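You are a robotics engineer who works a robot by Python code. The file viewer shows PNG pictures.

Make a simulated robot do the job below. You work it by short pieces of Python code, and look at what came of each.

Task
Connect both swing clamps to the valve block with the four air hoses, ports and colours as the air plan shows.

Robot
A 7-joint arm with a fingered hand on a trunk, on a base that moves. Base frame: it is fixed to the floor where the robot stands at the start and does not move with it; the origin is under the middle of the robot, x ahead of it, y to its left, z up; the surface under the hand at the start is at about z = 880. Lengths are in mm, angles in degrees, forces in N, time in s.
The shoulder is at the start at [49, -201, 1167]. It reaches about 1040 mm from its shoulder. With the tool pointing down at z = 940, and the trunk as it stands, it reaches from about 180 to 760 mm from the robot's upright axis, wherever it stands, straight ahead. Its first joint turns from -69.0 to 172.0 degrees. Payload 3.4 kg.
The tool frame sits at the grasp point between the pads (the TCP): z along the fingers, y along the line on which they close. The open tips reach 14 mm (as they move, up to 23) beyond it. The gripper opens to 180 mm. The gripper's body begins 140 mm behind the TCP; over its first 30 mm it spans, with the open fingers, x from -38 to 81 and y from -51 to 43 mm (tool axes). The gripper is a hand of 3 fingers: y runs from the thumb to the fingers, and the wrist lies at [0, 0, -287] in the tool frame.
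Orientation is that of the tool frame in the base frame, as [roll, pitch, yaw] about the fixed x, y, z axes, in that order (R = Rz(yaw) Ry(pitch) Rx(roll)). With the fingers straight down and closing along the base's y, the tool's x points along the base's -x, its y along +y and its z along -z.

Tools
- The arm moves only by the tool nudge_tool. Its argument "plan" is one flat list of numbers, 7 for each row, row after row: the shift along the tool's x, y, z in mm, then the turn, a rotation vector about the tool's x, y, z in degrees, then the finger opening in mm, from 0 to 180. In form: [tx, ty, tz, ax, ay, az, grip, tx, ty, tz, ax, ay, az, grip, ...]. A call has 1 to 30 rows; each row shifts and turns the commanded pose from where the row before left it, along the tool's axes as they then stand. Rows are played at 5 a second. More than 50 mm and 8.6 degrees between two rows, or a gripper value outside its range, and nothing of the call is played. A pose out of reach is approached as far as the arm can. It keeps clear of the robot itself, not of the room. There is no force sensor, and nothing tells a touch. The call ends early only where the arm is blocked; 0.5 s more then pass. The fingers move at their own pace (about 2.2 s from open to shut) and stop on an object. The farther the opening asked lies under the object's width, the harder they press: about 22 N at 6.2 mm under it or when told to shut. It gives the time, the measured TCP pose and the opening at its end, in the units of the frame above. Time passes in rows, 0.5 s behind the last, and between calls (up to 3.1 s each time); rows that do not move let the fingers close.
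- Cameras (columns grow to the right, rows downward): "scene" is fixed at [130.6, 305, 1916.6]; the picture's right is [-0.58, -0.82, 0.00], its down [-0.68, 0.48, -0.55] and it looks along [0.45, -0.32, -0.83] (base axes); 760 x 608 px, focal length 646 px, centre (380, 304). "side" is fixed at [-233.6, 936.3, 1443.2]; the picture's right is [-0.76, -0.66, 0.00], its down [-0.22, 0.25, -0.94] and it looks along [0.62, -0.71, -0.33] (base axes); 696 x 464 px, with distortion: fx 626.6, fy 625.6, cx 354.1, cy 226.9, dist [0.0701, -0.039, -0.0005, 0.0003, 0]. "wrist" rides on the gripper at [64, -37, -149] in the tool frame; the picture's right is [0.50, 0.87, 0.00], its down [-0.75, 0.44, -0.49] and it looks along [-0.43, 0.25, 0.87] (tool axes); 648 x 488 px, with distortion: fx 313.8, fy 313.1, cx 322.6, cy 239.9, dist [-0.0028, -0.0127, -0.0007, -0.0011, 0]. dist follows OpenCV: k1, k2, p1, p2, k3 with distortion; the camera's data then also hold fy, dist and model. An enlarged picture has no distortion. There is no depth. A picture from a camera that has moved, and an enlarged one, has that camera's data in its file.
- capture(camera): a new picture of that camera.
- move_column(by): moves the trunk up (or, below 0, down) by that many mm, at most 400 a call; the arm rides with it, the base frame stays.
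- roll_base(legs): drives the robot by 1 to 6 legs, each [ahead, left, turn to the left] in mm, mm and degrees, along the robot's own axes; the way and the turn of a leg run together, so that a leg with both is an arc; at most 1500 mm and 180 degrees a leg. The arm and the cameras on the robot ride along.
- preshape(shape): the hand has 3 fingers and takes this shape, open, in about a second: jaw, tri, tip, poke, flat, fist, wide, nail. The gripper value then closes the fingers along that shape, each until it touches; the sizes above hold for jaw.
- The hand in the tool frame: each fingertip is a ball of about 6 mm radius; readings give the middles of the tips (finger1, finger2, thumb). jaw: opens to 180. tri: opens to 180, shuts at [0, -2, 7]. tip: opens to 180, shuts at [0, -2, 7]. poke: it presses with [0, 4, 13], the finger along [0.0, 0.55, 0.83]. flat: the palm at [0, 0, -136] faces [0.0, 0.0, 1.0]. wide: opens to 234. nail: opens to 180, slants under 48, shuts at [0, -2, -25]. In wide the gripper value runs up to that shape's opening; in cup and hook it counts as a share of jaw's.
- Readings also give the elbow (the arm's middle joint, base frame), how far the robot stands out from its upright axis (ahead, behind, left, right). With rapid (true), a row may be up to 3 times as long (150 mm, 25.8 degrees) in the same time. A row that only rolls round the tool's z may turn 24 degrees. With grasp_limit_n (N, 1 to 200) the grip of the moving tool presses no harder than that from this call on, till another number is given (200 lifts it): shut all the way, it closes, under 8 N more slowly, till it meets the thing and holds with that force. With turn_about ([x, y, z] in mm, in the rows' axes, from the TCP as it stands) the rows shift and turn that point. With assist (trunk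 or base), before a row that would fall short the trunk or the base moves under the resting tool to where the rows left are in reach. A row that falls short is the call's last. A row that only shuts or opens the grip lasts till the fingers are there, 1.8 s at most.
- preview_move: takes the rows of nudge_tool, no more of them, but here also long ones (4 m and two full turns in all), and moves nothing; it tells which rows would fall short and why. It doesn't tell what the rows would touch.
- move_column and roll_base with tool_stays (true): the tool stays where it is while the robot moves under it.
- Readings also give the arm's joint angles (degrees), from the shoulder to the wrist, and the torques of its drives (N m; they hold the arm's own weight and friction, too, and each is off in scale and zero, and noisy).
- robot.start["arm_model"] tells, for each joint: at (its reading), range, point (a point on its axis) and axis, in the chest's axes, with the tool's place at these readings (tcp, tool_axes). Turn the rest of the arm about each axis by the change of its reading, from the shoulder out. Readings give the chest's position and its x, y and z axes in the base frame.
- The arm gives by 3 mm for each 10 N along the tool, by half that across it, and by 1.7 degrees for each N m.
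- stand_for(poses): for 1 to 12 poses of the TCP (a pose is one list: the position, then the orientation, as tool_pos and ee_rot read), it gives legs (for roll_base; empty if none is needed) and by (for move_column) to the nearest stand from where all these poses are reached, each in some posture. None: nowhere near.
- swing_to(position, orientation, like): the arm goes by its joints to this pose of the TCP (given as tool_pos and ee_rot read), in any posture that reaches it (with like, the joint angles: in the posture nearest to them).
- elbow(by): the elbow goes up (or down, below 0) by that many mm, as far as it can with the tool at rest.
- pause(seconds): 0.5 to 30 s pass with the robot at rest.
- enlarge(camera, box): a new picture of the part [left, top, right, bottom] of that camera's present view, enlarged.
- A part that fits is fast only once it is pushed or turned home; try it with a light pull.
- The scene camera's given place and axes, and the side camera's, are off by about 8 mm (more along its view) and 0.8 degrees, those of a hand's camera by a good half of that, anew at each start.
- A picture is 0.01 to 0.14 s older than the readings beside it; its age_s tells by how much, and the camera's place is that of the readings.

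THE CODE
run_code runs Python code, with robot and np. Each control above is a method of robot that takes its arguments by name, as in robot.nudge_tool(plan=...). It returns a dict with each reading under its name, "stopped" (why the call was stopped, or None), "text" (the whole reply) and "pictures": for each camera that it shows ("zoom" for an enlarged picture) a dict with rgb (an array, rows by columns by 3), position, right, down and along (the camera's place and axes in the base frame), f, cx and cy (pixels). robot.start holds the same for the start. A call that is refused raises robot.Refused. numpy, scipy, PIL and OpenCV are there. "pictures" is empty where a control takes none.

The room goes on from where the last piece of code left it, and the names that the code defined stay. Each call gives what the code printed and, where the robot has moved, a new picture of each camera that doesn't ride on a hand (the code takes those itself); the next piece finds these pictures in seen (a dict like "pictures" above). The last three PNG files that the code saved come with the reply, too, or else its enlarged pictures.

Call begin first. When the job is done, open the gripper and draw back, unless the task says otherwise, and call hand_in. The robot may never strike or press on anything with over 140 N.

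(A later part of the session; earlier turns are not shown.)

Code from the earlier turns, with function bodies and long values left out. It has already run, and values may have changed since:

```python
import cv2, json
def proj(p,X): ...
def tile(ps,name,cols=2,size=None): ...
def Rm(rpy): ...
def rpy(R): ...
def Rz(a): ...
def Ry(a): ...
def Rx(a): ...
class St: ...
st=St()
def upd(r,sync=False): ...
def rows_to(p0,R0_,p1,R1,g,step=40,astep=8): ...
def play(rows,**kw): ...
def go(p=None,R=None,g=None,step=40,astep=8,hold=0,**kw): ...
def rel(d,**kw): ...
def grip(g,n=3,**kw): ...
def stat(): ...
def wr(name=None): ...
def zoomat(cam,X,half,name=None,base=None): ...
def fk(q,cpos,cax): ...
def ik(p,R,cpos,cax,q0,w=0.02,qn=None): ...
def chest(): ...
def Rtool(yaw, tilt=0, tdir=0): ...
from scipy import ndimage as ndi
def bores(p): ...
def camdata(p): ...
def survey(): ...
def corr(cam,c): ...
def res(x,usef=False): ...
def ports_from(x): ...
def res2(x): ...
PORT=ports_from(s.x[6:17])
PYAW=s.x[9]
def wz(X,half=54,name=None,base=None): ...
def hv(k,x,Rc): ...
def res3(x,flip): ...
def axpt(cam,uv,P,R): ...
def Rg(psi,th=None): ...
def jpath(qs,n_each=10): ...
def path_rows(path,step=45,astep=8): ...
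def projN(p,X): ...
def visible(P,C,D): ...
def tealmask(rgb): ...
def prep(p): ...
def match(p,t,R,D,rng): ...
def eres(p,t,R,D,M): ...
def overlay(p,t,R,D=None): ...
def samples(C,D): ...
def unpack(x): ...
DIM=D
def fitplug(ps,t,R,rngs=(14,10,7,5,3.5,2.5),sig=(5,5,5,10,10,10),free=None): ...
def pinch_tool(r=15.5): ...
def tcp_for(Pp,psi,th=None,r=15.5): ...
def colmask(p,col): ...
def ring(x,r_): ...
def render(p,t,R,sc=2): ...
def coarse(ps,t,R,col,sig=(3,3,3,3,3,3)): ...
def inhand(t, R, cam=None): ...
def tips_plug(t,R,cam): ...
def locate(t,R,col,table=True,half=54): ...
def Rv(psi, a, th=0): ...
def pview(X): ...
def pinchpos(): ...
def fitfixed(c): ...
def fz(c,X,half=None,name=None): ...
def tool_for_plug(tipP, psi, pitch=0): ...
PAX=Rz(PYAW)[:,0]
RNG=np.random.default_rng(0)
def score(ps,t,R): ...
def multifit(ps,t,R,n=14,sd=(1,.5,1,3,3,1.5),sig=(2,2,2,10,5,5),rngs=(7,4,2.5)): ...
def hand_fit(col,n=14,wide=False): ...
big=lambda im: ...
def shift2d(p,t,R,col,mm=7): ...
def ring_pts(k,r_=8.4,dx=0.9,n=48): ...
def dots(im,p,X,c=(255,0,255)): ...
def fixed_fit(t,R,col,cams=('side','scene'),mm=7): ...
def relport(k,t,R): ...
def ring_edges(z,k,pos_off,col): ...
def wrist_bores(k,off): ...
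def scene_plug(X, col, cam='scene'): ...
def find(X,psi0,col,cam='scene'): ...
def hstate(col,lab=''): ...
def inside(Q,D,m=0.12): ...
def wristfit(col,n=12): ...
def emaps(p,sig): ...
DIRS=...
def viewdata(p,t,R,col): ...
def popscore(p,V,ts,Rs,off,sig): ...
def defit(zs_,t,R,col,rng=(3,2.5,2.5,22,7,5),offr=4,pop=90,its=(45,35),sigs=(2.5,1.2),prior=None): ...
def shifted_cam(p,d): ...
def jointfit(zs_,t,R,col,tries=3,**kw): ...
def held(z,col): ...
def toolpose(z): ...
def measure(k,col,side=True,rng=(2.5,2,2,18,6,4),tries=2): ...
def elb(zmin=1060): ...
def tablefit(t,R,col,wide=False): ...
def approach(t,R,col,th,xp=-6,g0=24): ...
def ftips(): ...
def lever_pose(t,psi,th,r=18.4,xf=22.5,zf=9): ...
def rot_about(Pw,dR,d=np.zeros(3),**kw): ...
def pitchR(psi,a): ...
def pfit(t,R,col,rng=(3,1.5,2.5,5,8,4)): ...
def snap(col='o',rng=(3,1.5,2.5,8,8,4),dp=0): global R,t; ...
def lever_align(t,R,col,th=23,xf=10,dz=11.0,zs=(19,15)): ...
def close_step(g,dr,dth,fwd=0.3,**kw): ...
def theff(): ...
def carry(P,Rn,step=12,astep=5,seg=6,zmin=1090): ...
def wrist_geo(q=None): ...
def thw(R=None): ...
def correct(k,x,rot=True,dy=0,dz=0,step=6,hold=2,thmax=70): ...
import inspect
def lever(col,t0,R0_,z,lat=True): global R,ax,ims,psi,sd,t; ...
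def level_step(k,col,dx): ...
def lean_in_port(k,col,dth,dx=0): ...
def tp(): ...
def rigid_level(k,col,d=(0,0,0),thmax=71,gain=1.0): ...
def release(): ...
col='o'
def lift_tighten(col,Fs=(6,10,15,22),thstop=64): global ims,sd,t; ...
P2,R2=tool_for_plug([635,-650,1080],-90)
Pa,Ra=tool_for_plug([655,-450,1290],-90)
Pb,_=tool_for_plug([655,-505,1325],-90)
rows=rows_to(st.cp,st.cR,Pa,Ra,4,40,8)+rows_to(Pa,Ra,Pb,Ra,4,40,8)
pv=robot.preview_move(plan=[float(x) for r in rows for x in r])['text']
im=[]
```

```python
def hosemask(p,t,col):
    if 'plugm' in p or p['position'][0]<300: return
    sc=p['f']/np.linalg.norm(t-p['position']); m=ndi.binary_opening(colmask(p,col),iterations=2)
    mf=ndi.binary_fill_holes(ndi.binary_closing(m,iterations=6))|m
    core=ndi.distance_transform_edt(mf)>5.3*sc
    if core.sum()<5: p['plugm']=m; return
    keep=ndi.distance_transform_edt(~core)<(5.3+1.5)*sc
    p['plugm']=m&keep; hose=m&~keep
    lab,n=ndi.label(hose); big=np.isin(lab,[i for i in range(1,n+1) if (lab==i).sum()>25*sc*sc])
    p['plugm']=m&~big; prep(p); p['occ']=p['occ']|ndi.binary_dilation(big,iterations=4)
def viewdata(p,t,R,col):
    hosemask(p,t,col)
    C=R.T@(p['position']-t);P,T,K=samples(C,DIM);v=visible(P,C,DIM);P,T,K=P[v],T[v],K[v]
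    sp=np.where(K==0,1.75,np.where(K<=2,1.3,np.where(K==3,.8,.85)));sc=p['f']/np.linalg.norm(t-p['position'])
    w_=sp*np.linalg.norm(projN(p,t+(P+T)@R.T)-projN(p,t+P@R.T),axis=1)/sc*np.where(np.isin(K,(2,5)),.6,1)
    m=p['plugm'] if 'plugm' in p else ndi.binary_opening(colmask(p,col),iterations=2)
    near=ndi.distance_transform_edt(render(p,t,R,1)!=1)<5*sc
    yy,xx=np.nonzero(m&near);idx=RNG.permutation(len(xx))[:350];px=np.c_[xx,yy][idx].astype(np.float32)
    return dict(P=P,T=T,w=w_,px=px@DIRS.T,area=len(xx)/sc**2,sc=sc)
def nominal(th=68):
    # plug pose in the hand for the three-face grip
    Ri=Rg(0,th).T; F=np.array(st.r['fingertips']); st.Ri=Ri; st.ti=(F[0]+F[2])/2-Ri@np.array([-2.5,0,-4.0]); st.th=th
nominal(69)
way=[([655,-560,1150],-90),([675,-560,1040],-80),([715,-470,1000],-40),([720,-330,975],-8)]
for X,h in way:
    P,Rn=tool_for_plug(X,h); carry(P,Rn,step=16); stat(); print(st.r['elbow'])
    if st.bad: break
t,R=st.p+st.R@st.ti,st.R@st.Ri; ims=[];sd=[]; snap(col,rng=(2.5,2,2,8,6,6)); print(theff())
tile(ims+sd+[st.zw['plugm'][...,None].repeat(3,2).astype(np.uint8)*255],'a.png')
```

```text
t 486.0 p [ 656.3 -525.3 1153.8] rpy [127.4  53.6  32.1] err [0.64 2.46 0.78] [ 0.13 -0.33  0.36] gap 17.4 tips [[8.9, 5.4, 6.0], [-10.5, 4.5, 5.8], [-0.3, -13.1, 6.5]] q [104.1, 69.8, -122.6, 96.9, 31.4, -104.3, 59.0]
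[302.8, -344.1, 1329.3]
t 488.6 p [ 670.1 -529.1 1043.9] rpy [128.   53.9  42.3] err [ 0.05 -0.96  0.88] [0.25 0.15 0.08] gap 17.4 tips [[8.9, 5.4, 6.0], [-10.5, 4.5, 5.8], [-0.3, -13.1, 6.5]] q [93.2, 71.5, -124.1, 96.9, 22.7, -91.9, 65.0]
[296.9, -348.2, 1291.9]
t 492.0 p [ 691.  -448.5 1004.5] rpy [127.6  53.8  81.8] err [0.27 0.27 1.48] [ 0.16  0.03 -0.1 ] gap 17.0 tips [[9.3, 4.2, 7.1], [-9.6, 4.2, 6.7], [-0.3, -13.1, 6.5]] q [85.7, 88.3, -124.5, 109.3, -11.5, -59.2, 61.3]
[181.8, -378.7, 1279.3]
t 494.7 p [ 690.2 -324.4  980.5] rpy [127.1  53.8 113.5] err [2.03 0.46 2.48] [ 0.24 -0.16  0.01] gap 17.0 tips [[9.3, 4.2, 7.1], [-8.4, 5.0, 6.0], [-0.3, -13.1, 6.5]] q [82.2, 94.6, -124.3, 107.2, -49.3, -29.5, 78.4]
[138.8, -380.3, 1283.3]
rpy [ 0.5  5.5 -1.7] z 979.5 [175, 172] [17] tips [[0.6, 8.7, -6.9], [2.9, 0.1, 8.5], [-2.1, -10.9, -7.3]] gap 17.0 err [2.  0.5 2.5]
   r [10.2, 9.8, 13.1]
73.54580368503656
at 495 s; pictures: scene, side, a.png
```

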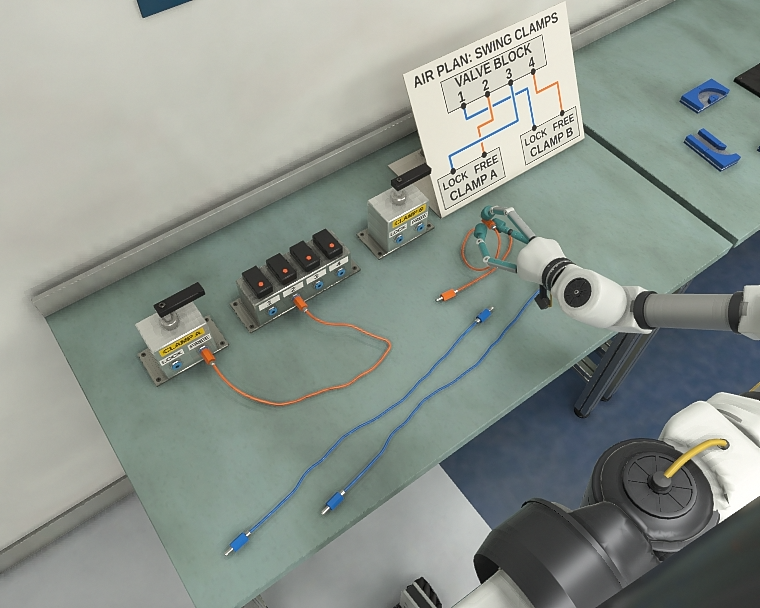

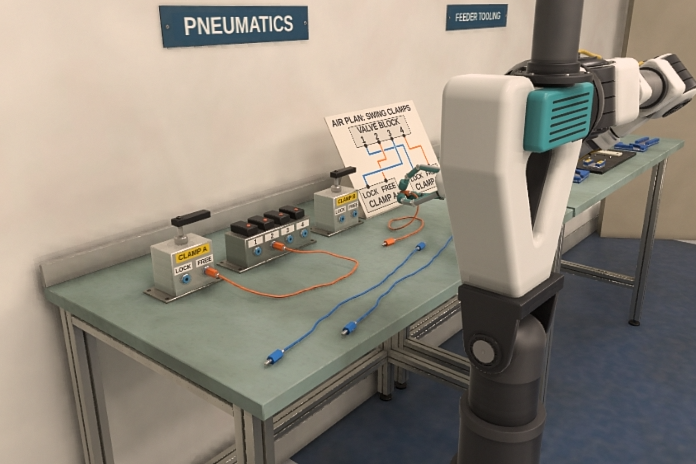

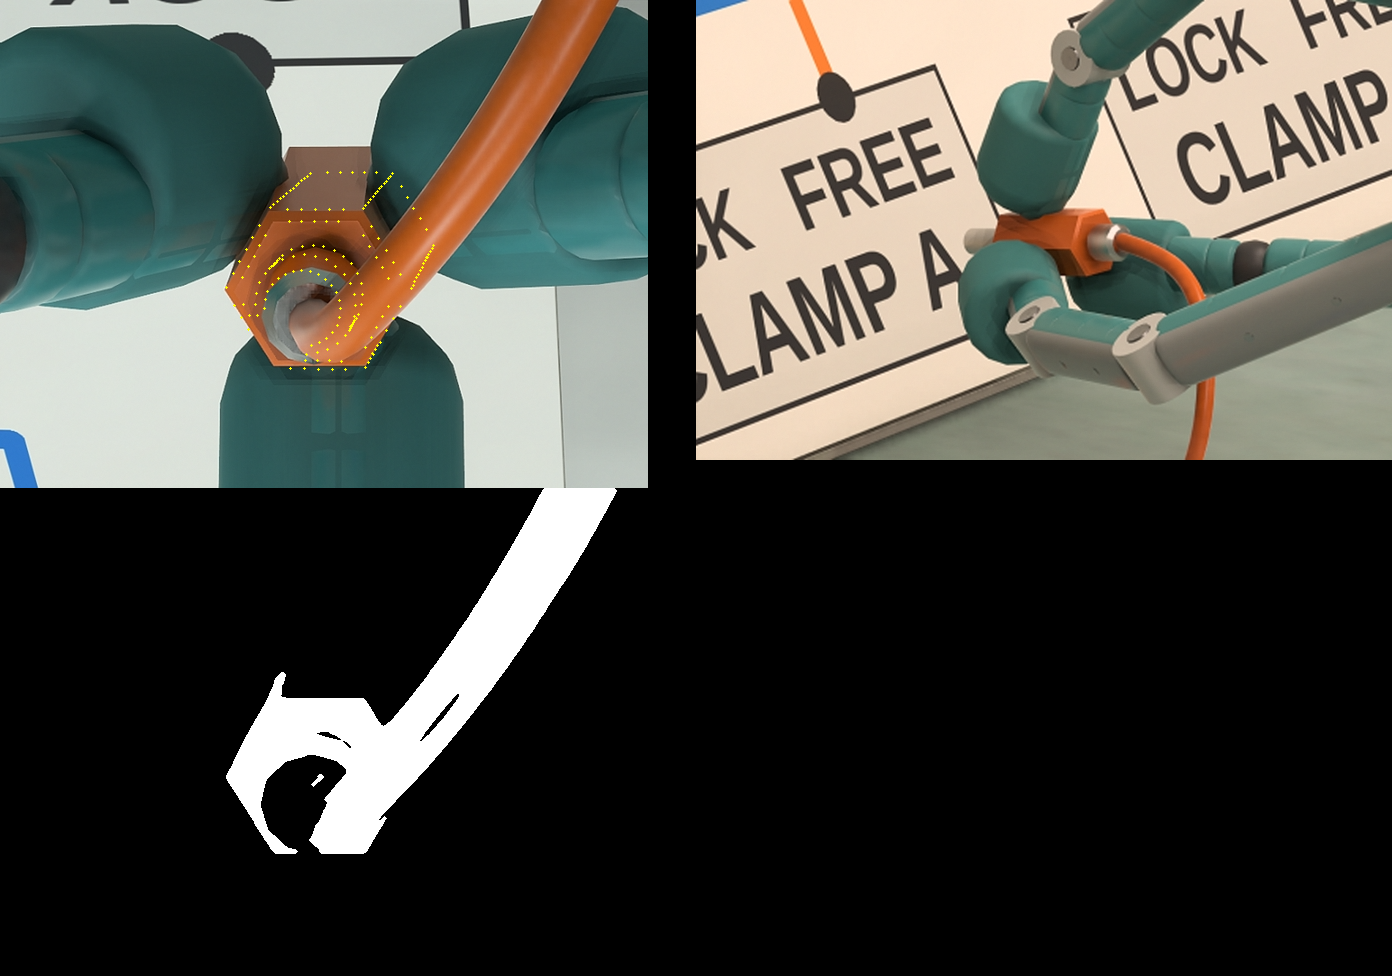

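```python
def hosemask(p,t,col):
    if 'plugm' in p or p['position'][0]<300: return
    sc=p['f']/np.linalg.norm(t-p['position']); m=ndi.binary_opening(colmask(p,col),iterations=2)
    c=projN(p,t[None])[0]; yy,xx=np.nonzero(m); s=np.hypot(xx-c[0],yy-c[1])<9.5*sc
    mf=m.copy().astype(np.uint8)
    if s.sum()>50: cv2.fillConvexPoly(mf,cv2.convexHull(np.c_[xx,yy][s].astype(np.int32)),1)
    mf=ndi.binary_fill_holes(ndi.binary_closing(mf>0,iterations=4))|m
    core=ndi.distance_transform_edt(mf)>5.3*sc
    if core.sum()<5: p['plugm']=m; return
    keep=ndi.distance_transform_edt(~core)<(5.3+1.2)*sc
    hose=ndi.binary_closing(m&~keep,iterations=3)|(m&~keep)
    lab,n=ndi.label(hose); big=np.isin(lab,[i for i in range(1,n+1) if (lab==i).sum()>25*sc*sc])
    p['plugm']=m&~big; prep(p); p['occ']=p['occ']|ndi.binary_dilation(big,iterations=4)
def inhand_fit(col,rng=(2.5,2.5,2.5,8,7,7),tries=3):
    z=wz(pinchpos()); pw,Rw=toolpose(z); t,R=pw+Rw@st.ti,Rw@st.Ri
    zsd=fz('side',t+st.off,24); zs0=dict(zsd); zs0['position']=zsd['position']-st.off
    t,R,ps_=jointfit([z,zs0],t,R,col,tries=tries,rng=rng,offr=4.5); st.ti,st.Ri=inhand(t,R,z); st.zw=z
    print('rpy',rpy(R).round(1),jointfit.F,jointfit.sc,tp(),'theff',round(theff(),1))
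    st.ims=[overlay(z,t,R),overlay(ps_[1],t,R)]
nominal(77); inhand_fit(col)
tile(st.ims+[st.zw['plugm'][...,None].repeat(3,2).astype(np.uint8)*255, fz('scene',np.array([680,-270,900.]),90)],'a.png')
```

```text
rpy [ 0.5 12.2 -6.7] [482, 478, 473] [43, 49] [[-0.3, 9.7, -5.8], [0.8, 1.5, 9.9], [-1.4, -10.1, -6.1]] theff 81.2
at 495 s; pictures: a.png
```

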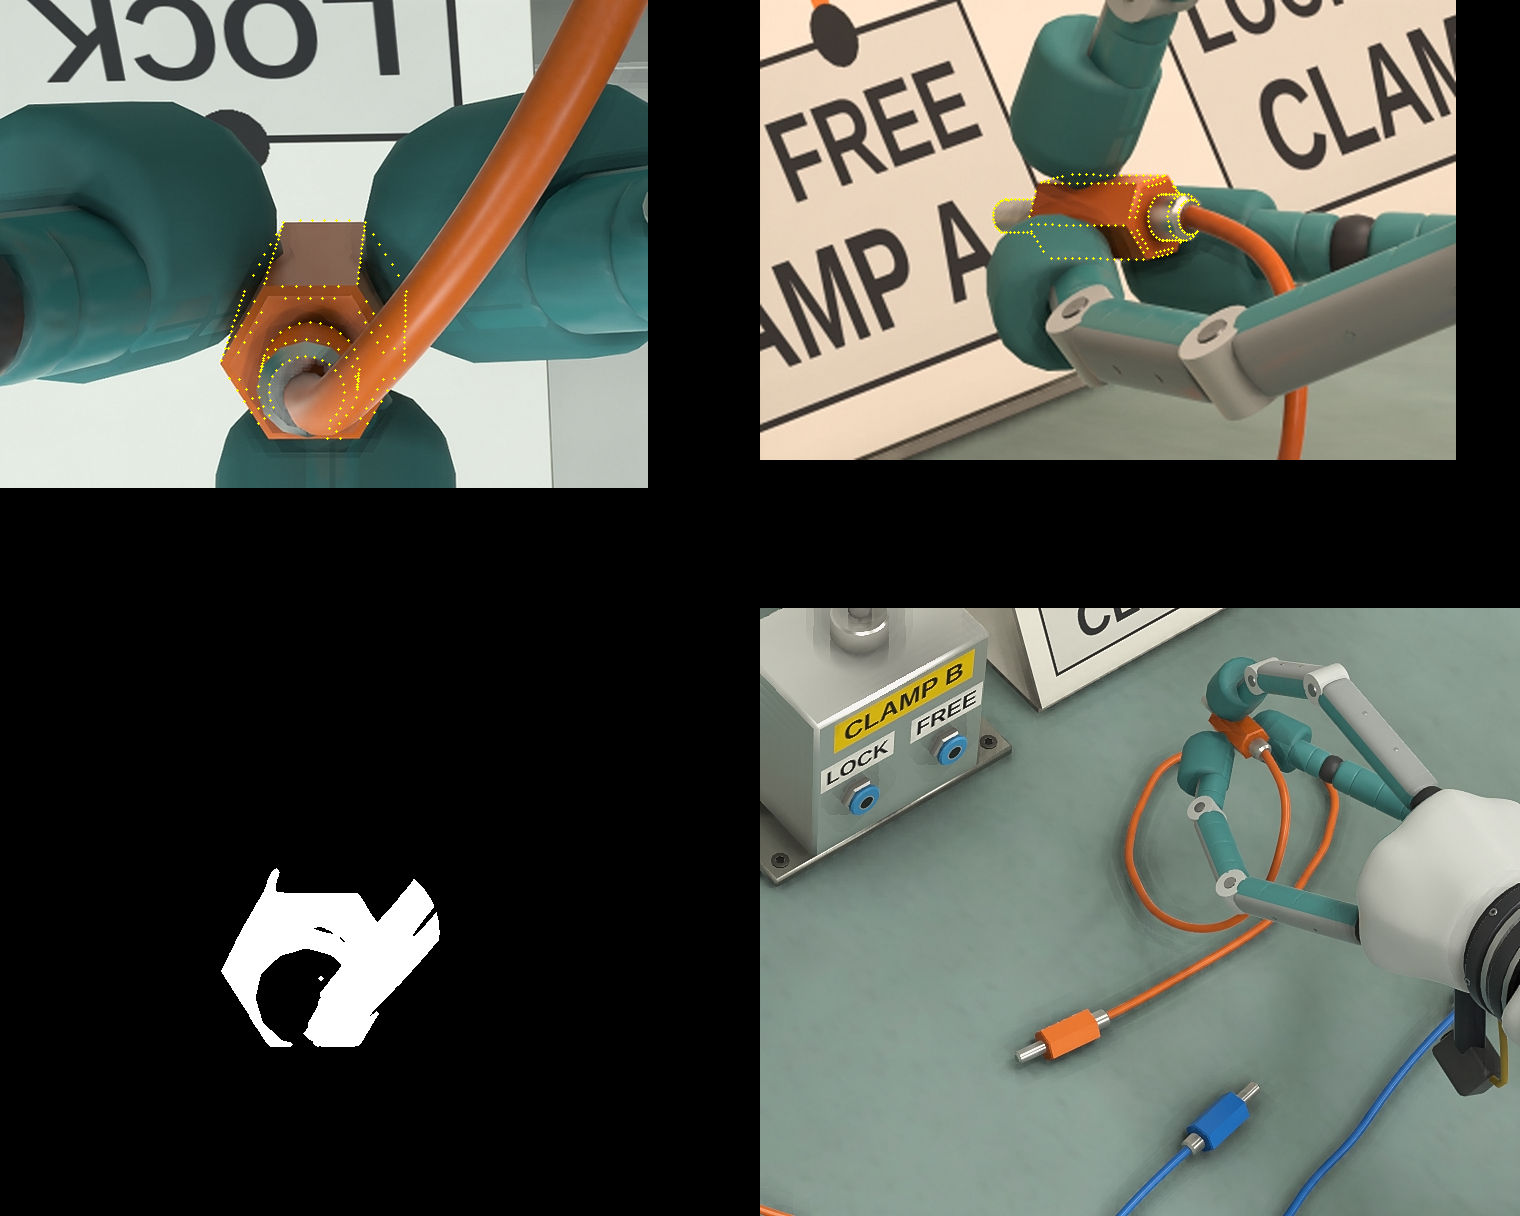

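```python
k='BF'; st.th=69; st.cp=st.p.copy(); st.cR=st.R.copy()
P,Rn=tool_for_plug(PORT[k]-60*PAX+[0,0,25],PYAW,pitch=12); print(thw(Rn)); carry(P,Rn)
P,Rn=tool_for_plug(PORT[k]-30*PAX+[0,0,8],PYAW,pitch=12); carry(P,Rn); grip(4,2); stat(); print(st.r['elbow'])
st.off=np.array([-1.,0,0]); e,a=measure(k,col,rng=(3,2,2,8,8,6),tries=3); print(theff(),thw(st.R))
tile(st.ims+[wr(),fz('scene',np.array([660,-240,900.]),110)],'a.png')
```

```text
69.31943092145112
t 499.0 p [ 730.2 -244.9  934.8] rpy [127.8  54.3 122.6] err [ 0.44 -0.21 -0.88] [-0.16  0.27 -0.16] gap 16.8 tips [[8.7, 4.8, 5.9], [-9.4, 5.1, 6.1], [0.0, -11.4, 5.7]] q [77.7, 83.0, -124.3, 101.7, -56.3, -32.1, 85.3]
[212.9, -369.8, 1266.9]
BF TIP [-31.84   2.2    6.85] rpy [ 0.  13.5  2.7] | F [509, 507, 507] [24, 34] gap 16.8 tips [[0.4, 8.5, -4.8], [6.2, -0.3, 10.0], [-0.0, -9.9, -5.2]] | off [-0.9 -0.7 -0.8] eps 1.5 ['4'] ring 86 res 0.9 err [ 0.4 -0.2 -0.9]
81.28061406966167 69.04365525790283
at 499 s; pictures: scene, side, a.png
```

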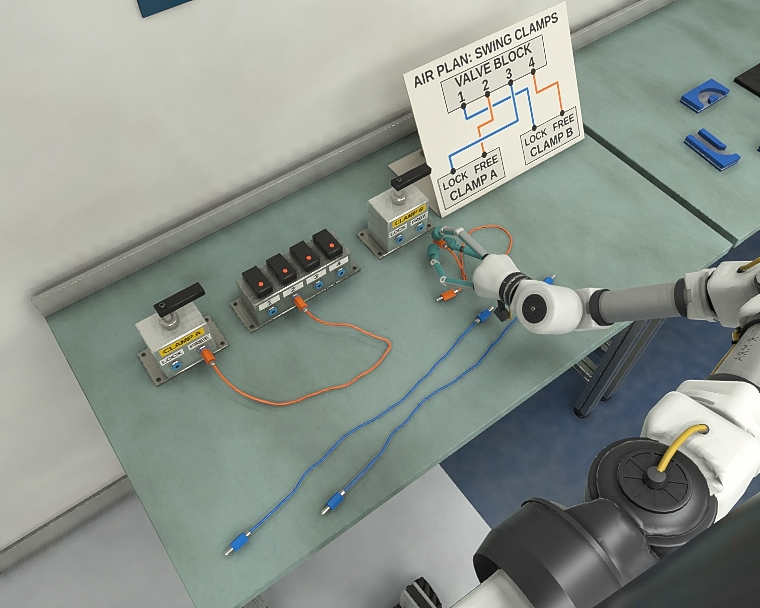

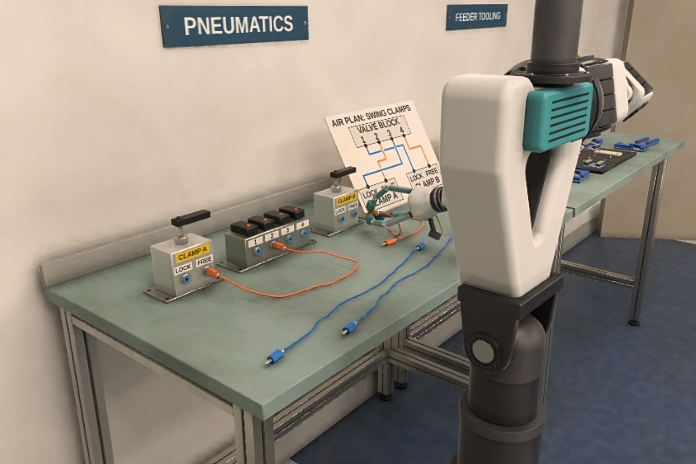

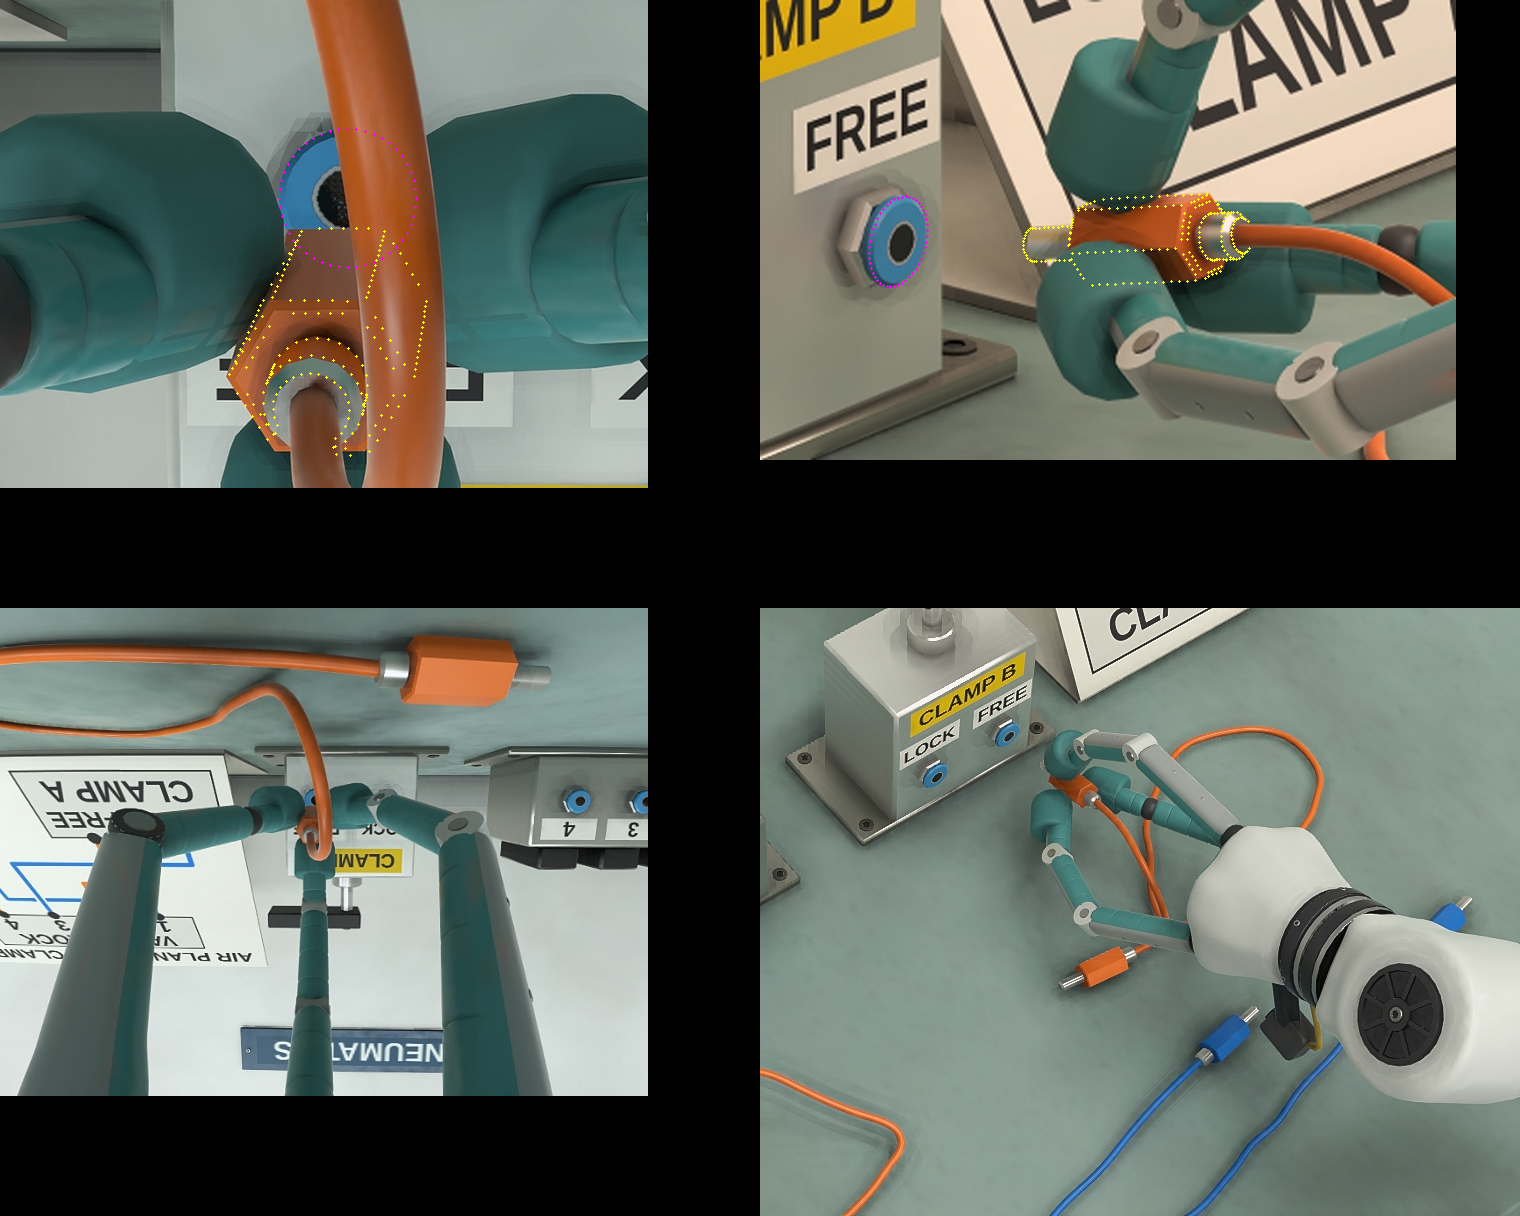

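```python
src=inspect.getsource(popscore).replace("*V['area']*.8","*V['area']*(st.aw if p['position'][0]>300 else .8)"); exec(src)
src=inspect.getsource(measure)
src=src.replace("t,R,ps_=jointfit([z,zs0] if side else [z],t,R,col,tries=tries,rng=rng,offr=3.5)",
 "vs=[z,zs0] if side else [z]\n    if st.usescene:\n        zc=fz('scene',t+st.off+R[:,0]*10,24);zc0=dict(zc);zc0['position']=zc['position']-st.off;vs=vs+[zc0]\n    t,R,ps_=jointfit(vs,t,R,col,tries=tries,rng=rng,offr=3.5)")
src=src.replace("    st.m=(t3,R3)","    if st.usescene: st.ims.append(dots(overlay(ps_[-1],t,R),zc,ring_pts(k))); st.dsc=(proj(ps_[-1],t)-proj(zc,t3))*np.linalg.norm(t-zc['position'])/zc['f']; print('   scene resid mm',st.dsc.round(2))\n    st.m=(t3,R3)")
MEASURE_SRC=src; exec(src)
st.aw=.15; st.usescene=True
e,a=measure(k,col,rng=(3,2,2,8,6,6),tries=3); print(theff(),tp())
tile(st.ims,'a.png')
```

```text
BF TIP [-31.18   0.11   6.27] rpy [-0.7 13.9 -0.2] | F [657, 652, 650] [32, 62, 30] gap 16.8 tips [[-1.3, 9.4, -4.7], [4.5, 0.6, 10.0], [-1.7, -9.0, -5.1]] | off [-1.  -0.6 -1. ] eps 0.6 ['4'] ring 78 res 0.6 err [ 0.4 -0.2 -0.9]
   scene resid mm [-0.02  0.12]
82.59102180977169 [[-0.0, 9.4, -4.8], [2.0, 0.4, 10.8], [-0.6, -8.9, -5.5]]
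at 499 s; pictures: a.png
```

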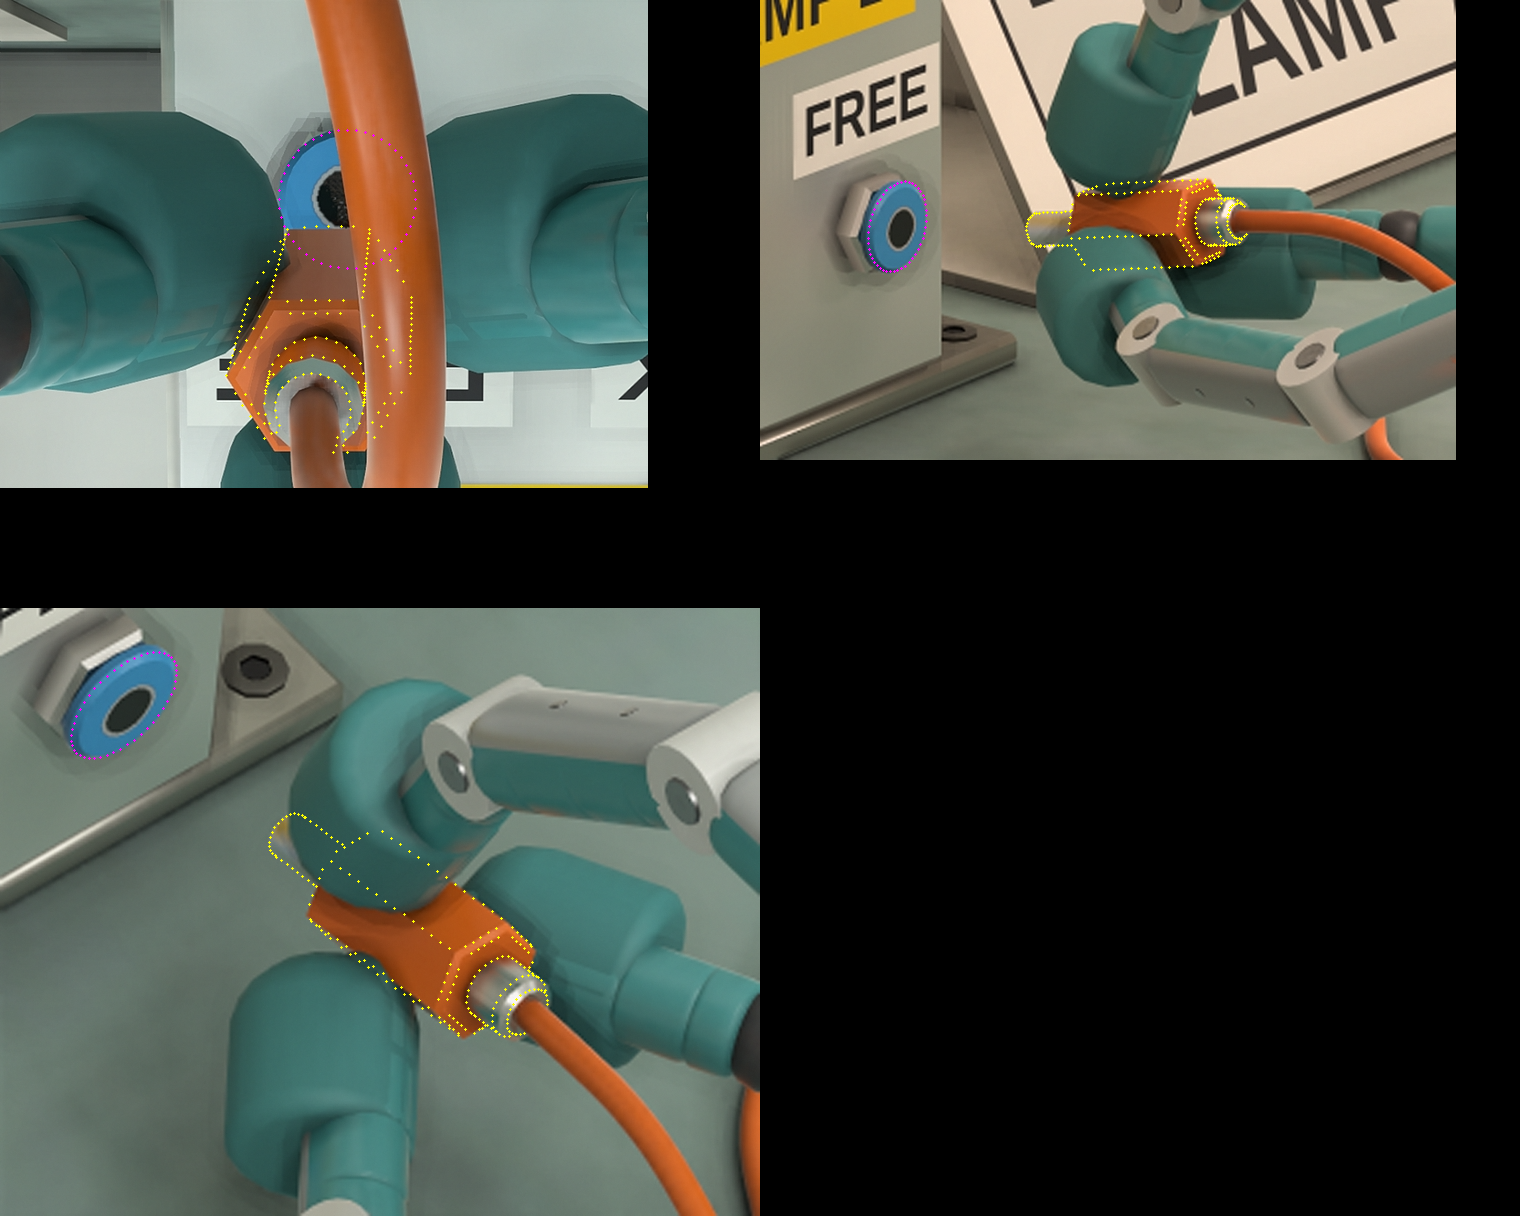

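```python
for x in (-12,-4):
    correct(k,x,thmax=68.5); e,a=measure(k,col,rng=(2,2,2,6,5,4))
    if e is None: break
for i in range(2):
    if e is None or np.hypot(e[1],e[2])<.45: break
    correct(k,-3,rot=False); e,a=measure(k,col,rng=(2,2,2,6,5,4))
tile(st.ims,'a.png')
```

```text
BF TIP [-13.28  -0.5   -0.02] rpy [ 0.  14.5 -0.1] | F [652, 648] [47, 61, 35] gap 16.8 tips [[-1.9, 9.4, -4.7], [4.0, 0.6, 10.0], [-2.3, -9.0, -5.2]] | off [-1.5  0.3  0.1] eps 0.1 ['4'] ring 92 res 0.9 err [-0.1  0.4 -1.3]
   scene resid mm [0.1  0.08]
BF TIP [-4.58  0.38 -0.01] rpy [-0.1 14.4 -0.2] | F [665, 660] [45, 55, 37] gap 16.8 tips [[-1.3, 9.4, -4.7], [4.6, 0.6, 10.0], [-1.7, -9.0, -5.2]] | off [-0.9  0.4 -0.5] eps 0.7 ['4'] ring 94 res 0.7 err [-1.  -1.7 -1.4]
   scene resid mm [ 0.19 -0.05]
at 502 s; pictures: scene, side, a.png
```

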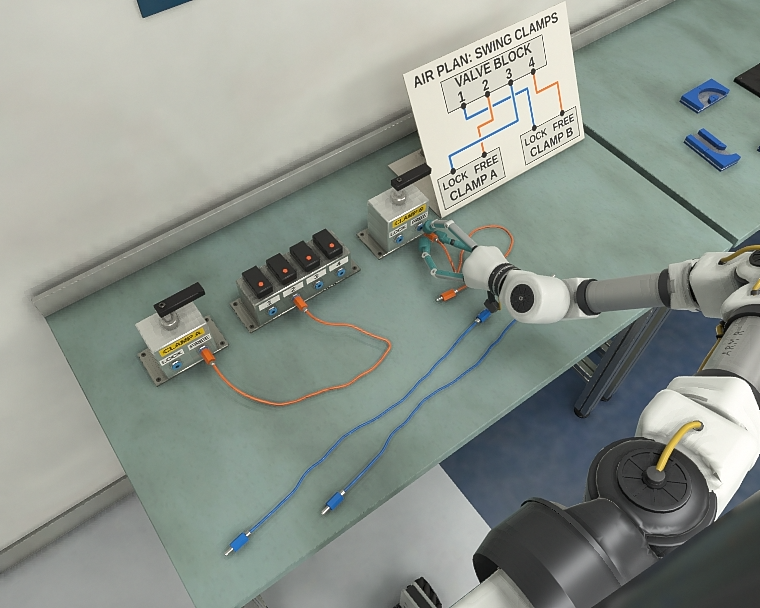

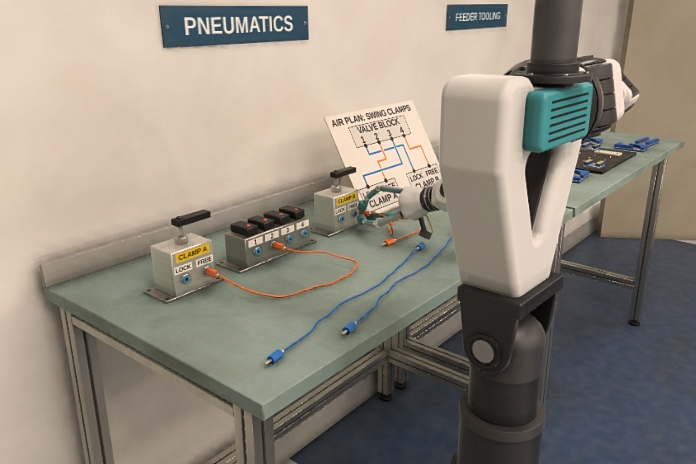

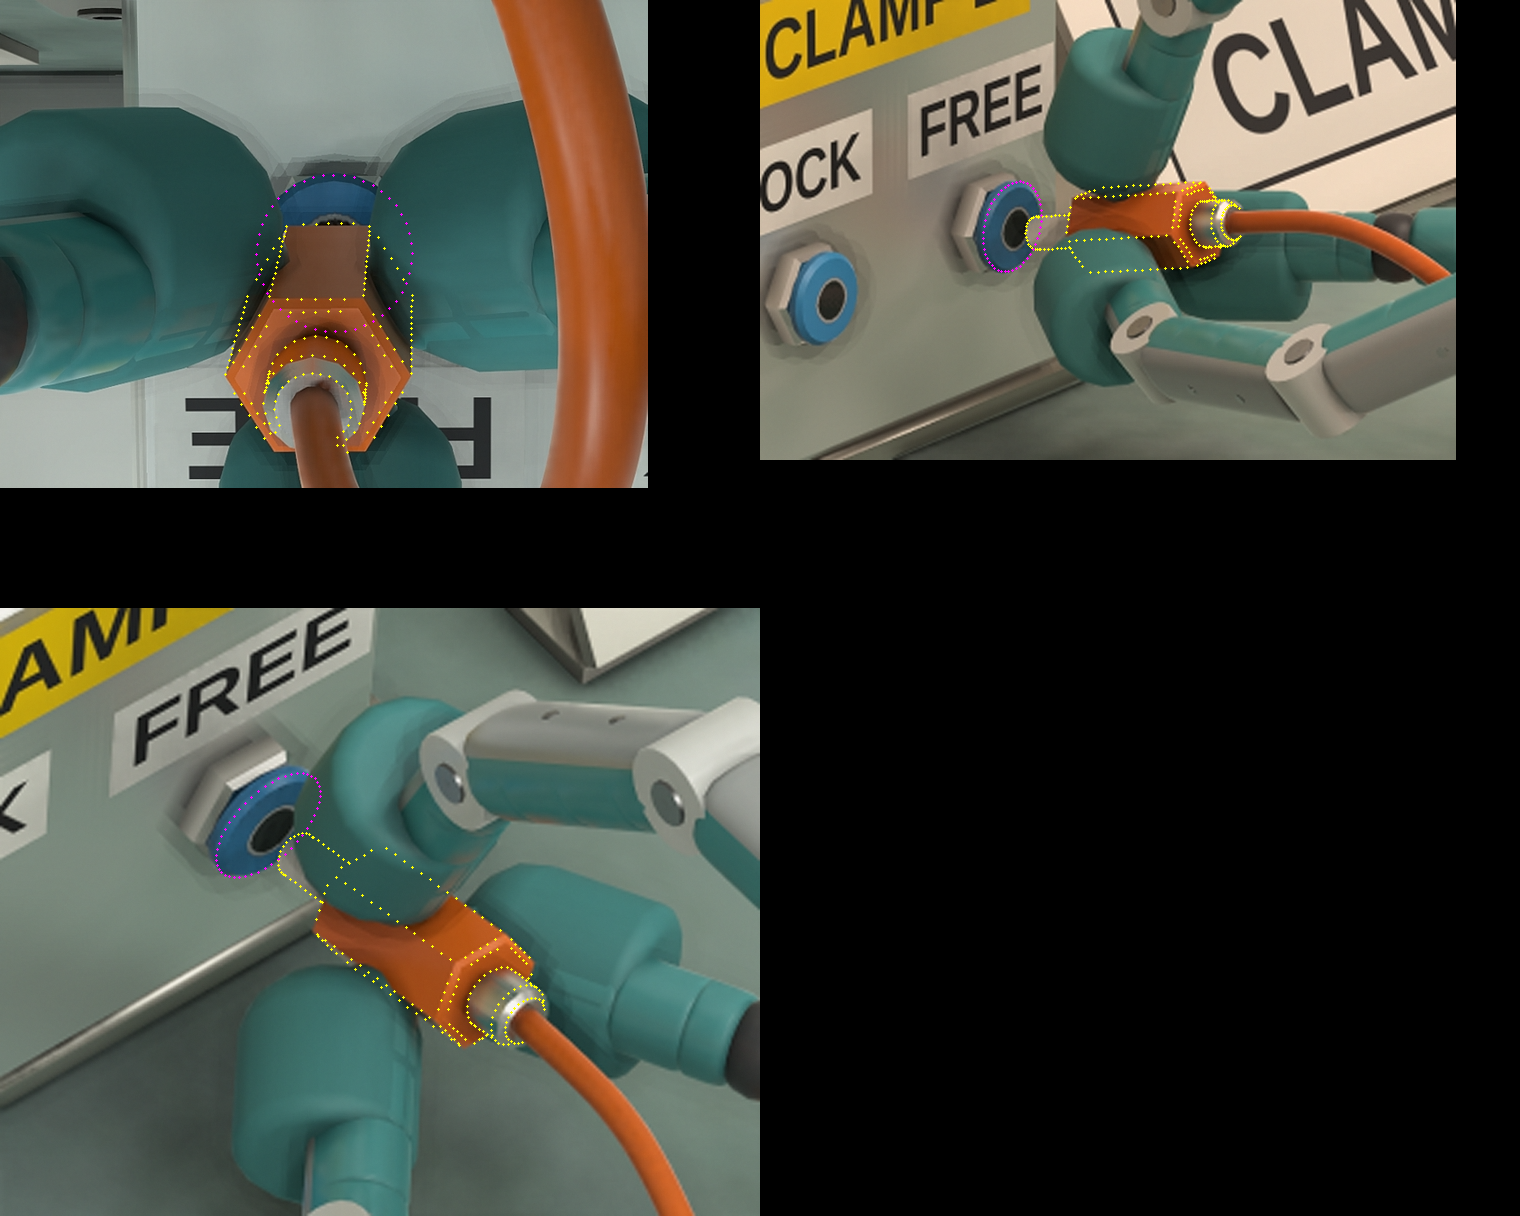

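```python
correct(k,3.2,rot=False,step=2,hold=1); e,a=measure(k,col,rng=(2,2,2,6,5,4)); im=[st.ims[1]]
if e is not None and e[0]>1.5:
    grip(4,1,grasp_limit_n=7)
    for i in range(4):
        dz=-min(2.5,np.radians(a[1])*26); dy=np.clip(np.radians(a[2])*26*.6,-1,1)
        st.Ri=st.Ri@Ry(np.degrees(dz/26)*.7)
        rel(Rz(PYAW)@np.array([.5,dy,dz]),step=1.5,hold=1); e,a=measure(k,col,rng=(2.5,2,2,6,7,4)); print('   ',tp(),round(theff(),1)); im.append(st.ims[1])
        if e is None or e[0]<1.3 or a[1]<2: break
tile(im,'a.png',cols=3,size=(522,348))
```

```text
BF TIP [ 1.78 -0.1  -0.69] rpy [ 0.1 16.7 -0.2] | F [658, 658] [51, 58, 32] gap 17.0 tips [[-0.8, 9.4, -4.6], [5.1, 0.6, 10.1], [-1.2, -9.0, -5.0]] | off [-2.1  0.6 -2.1] eps 0.9 ['4'] ring 97 res 1.4 err [-2.  -0.9 -0.8]
   scene resid mm [ 0.08 -0.03]
BF TIP [ 2.61  0.   -0.33] rpy [-1.2 11.1  0.7] | F [678, 671] [55, 43, 31] gap 17.0 tips [[-0.6, 9.3, -4.6], [4.3, 0.4, 9.8], [-1.1, -9.6, -5.2]] | off [-1.9  0.9 -0.9] eps 0.7 ['4'] ring 88 res 0.5 err [-1.8 -1.9 -1.3]
   scene resid mm [0.01 0.02]
    [[0.5, 9.4, -4.3], [2.5, 0.1, 10.4], [-0.4, -9.5, -5.6]] 79.4
BF TIP [ 3.54 -0.1  -0.24] rpy [-0.8  5.8 -0.5] | F [693, 692] [67, 48, 37] gap 16.9 tips [[-1.0, 9.3, -4.6], [3.8, 1.3, 10.5], [-1.5, -9.7, -5.2]] | off [-1.2  0.3 -1. ] eps 0.5 ['4'] ring 92 res 0.3 err [-2.1 -0.6  0.4]
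   scene resid mm [ 0.   -0.03]
    [[-0.5, 9.3, -4.5], [2.8, 1.1, 10.8], [-1.1, -9.6, -5.5]] 74.3
BF TIP [ 4.1   0.08 -0.29] rpy [-0.8  2.8 -0.8] | F [676, 675] [53, 38, 32] gap 16.9 tips [[-1.2, 9.2, -4.5], [3.7, 1.2, 10.6], [-1.6, -9.8, -5.1]] | off [-1.8  0.8 -1.6] eps 0.2 ['4'] ring 82 res 0.6 err [-3.1  0.1  0.5]
   scene resid mm [0.07 0.01]
    [[-0.9, 9.2, -4.4], [3.2, 1.0, 10.8], [-1.5, -9.7, -5.3]] 71.5
BF TIP [ 4.44 -0.1  -0.26] rpy [-0.6  2.1 -0.3] | F [692, 691] [48, 38, 41] gap 16.8 tips [[-1.6, 9.3, -4.7], [3.6, 1.5, 9.6], [-2.0, -9.7, -5.3]] | off [-0.8  0.  -0.2] eps 0.1 ['4'] ring 68 res 1.0 err [-2.3 -0.8  0.8]
   scene resid mm [-0.03  0.08]
    [[-1.3, 9.4, -4.6], [3.3, 1.3, 9.7], [-2.0, -9.6, -5.5]] 70.7
at 507 s; pictures: scene, side, a.png
```

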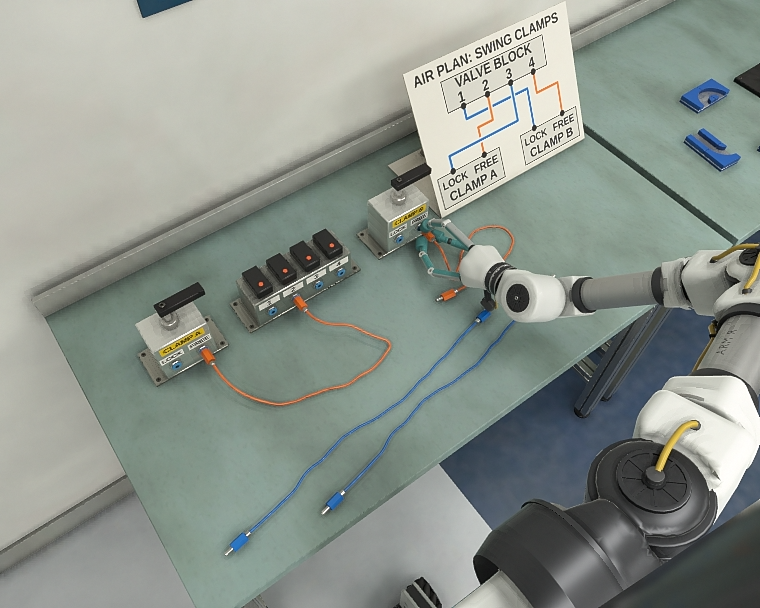

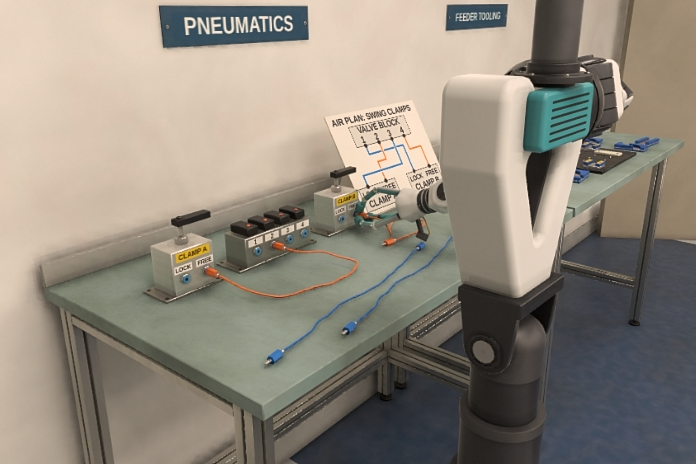

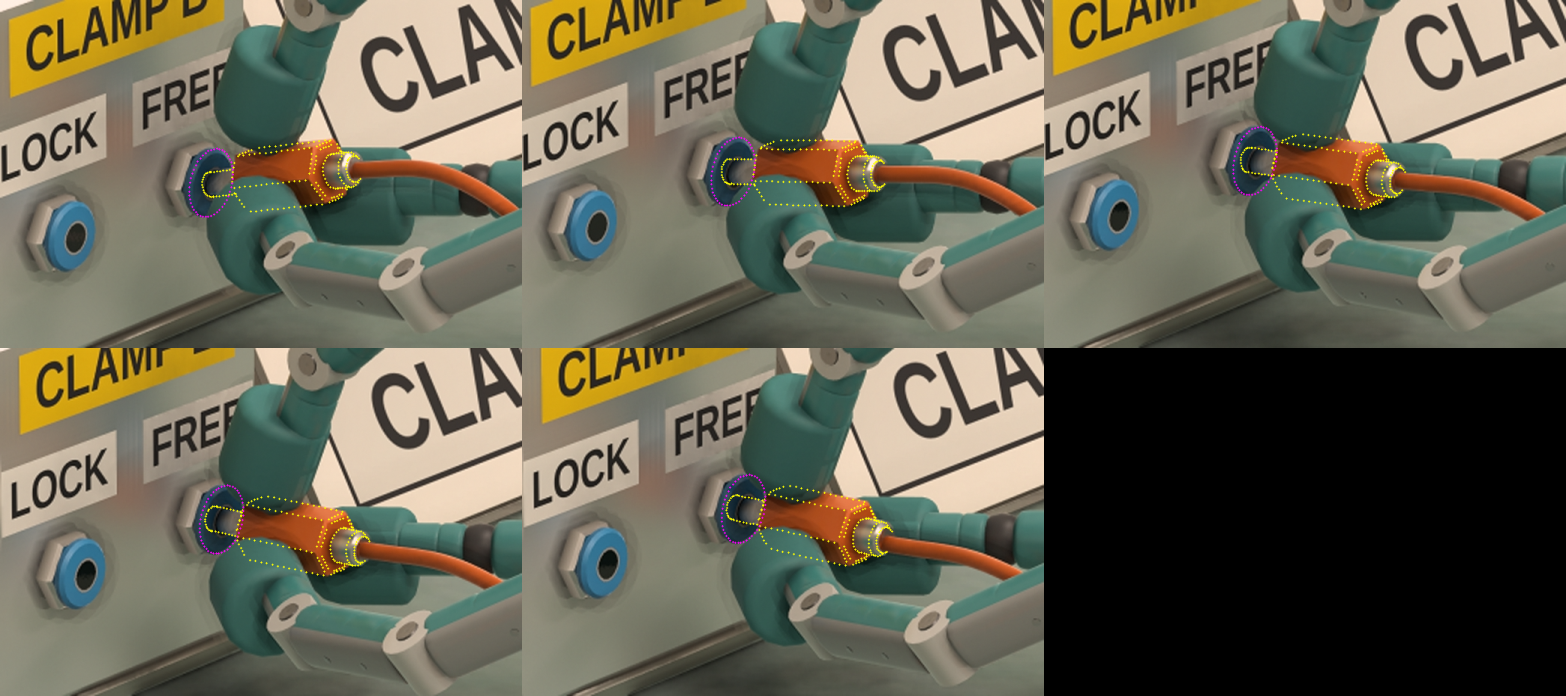

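```python
def seat(k,col,nmax=8,thmax=70):
    im=[]; e=st.e; x0=(st.p-st.cp)@PAX
    if e[0]<6.3:
        e,a=level_step(k,col,min(3.5,7.3-e[0])); im.append(st.ims[1])
        if e is None: return im
    grip(4,1,grasp_limit_n=22)
    for i in range(nmax):
        a=st.a; tilt=np.hypot(a[1],a[2])
        e,a=level_step(k,col,2.5 if tilt<3 else 1); im.append(st.ims[1])
        if e is None: break
        T=np.array(tp()); print('   ',T.tolist(),round(theff(),1))
        if e[0]>13.2 or (st.p-st.cp)@PAX<x0-10 or T[1][0]>8 or np.hypot(a[1],a[2])>4.5: break
    return im
im=seat(k,col); tile(im[-6:],'a.png',cols=3,size=(522,348))
```

```text
BF TIP [ 7.42  0.01 -0.06] rpy [-0.1 -1.1 -0.4] | F [675, 672] [43, 30, 33] gap 16.8 tips [[-1.3, 9.2, -4.7], [3.8, 0.4, 12.1], [-1.8, -9.8, -5.3]] | off [-1.6  0.8 -2. ] eps 0.2 ['4'] ring 68 res 0.6 err [-1.8 -0.7  1.8]
   scene resid mm [0.09 0.11]
BF TIP [ 7.52  0.23 -0.35] rpy [-1.2  2.3 -2. ] | F [648, 647] [54, 48, 24] gap 17.7 tips [[-0.8, 8.3, -4.7], [4.7, 0.5, 10.3], [-1.5, -9.2, -5.4]] | off [-1.3  0.1 -1.7] eps -0.3 ['4'] ring 52 res 0.6 err [-5.1 -1.   1.2]
   scene resid mm [-0.02  0.04]
    [[-0.8, 8.4, -4.6], [4.3, 0.3, 10.5], [-1.1, -9.1, -5.6]] 71.0
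BF TIP [ 7.99 -0.09 -0.36] rpy [-0.5  2.3 -1.7] | F [656, 653] [58, 42, 42] gap 18.2 tips [[-1.3, 8.9, -4.5], [4.8, 0.6, 10.2], [-1.5, -9.0, -5.5]] | off [-0.5  0.8 -0.8] eps 0.1 ['4'] ring 56 res 0.4 err [-5.1  0.3  2.8]
   scene resid mm [0.05 0.04]
    [[-1.3, 8.9, -4.5], [4.4, 0.6, 10.4], [-1.1, -9.0, -5.6]] 71.0
BF TIP [ 8.76 -0.3  -0.39] rpy [-0.7  2.2 -1.6] | F [650, 649] [54, 40, 35] gap 18.0 tips [[-0.9, 9.0, -4.4], [5.1, 0.8, 10.3], [-1.1, -8.9, -5.4]] | off [-0.6  0.6 -2. ] eps 0.4 ['4'] ring 47 res 0.6 err [-6.4  0.8  3.3]
   scene resid mm [-0.02  0.14]
    [[-0.9, 9.1, -4.3], [4.8, 0.7, 10.5], [-0.8, -8.8, -5.5]] 70.9
BF TIP [ 9.95 -0.07 -0.34] rpy [-0.8  1.7 -0.4] | F [661, 649] [52, 43, 32] gap 18.7 tips [[-0.4, 9.0, -4.3], [4.1, 1.4, 10.9], [-0.5, -8.9, -5.3]] | off [-1.3  0.2 -1.1] eps 0.4 ['4'] ring 48 res 0.8 err [-6.6  0.5  3.2]
   scene resid mm [0.08 0.06]
    [[-0.2, 9.0, -4.2], [3.8, 1.2, 11.0], [-0.4, -8.8, -5.4]] 70.5
BF TIP [13.6  -0.05 -0.41] rpy [-0.5  1.4 -0.6] | F [659, 644] [35, 41, 34] gap 18.6 tips [[-0.1, 8.8, -4.7], [4.4, 1.2, 10.5], [-0.2, -9.1, -5.7]] | off [-1.7  1.3 -1.6] eps 0.1 [] ring 38 res 0.6 err [-5.8  0.9  3. ]
   scene resid mm [0.09 0.14]
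    [[0.1, 8.8, -4.6], [4.2, 1.1, 10.6], [-0.1, -9.1, -5.8]] 70.1
at 513 s; pictures: scene, side, a.png
```

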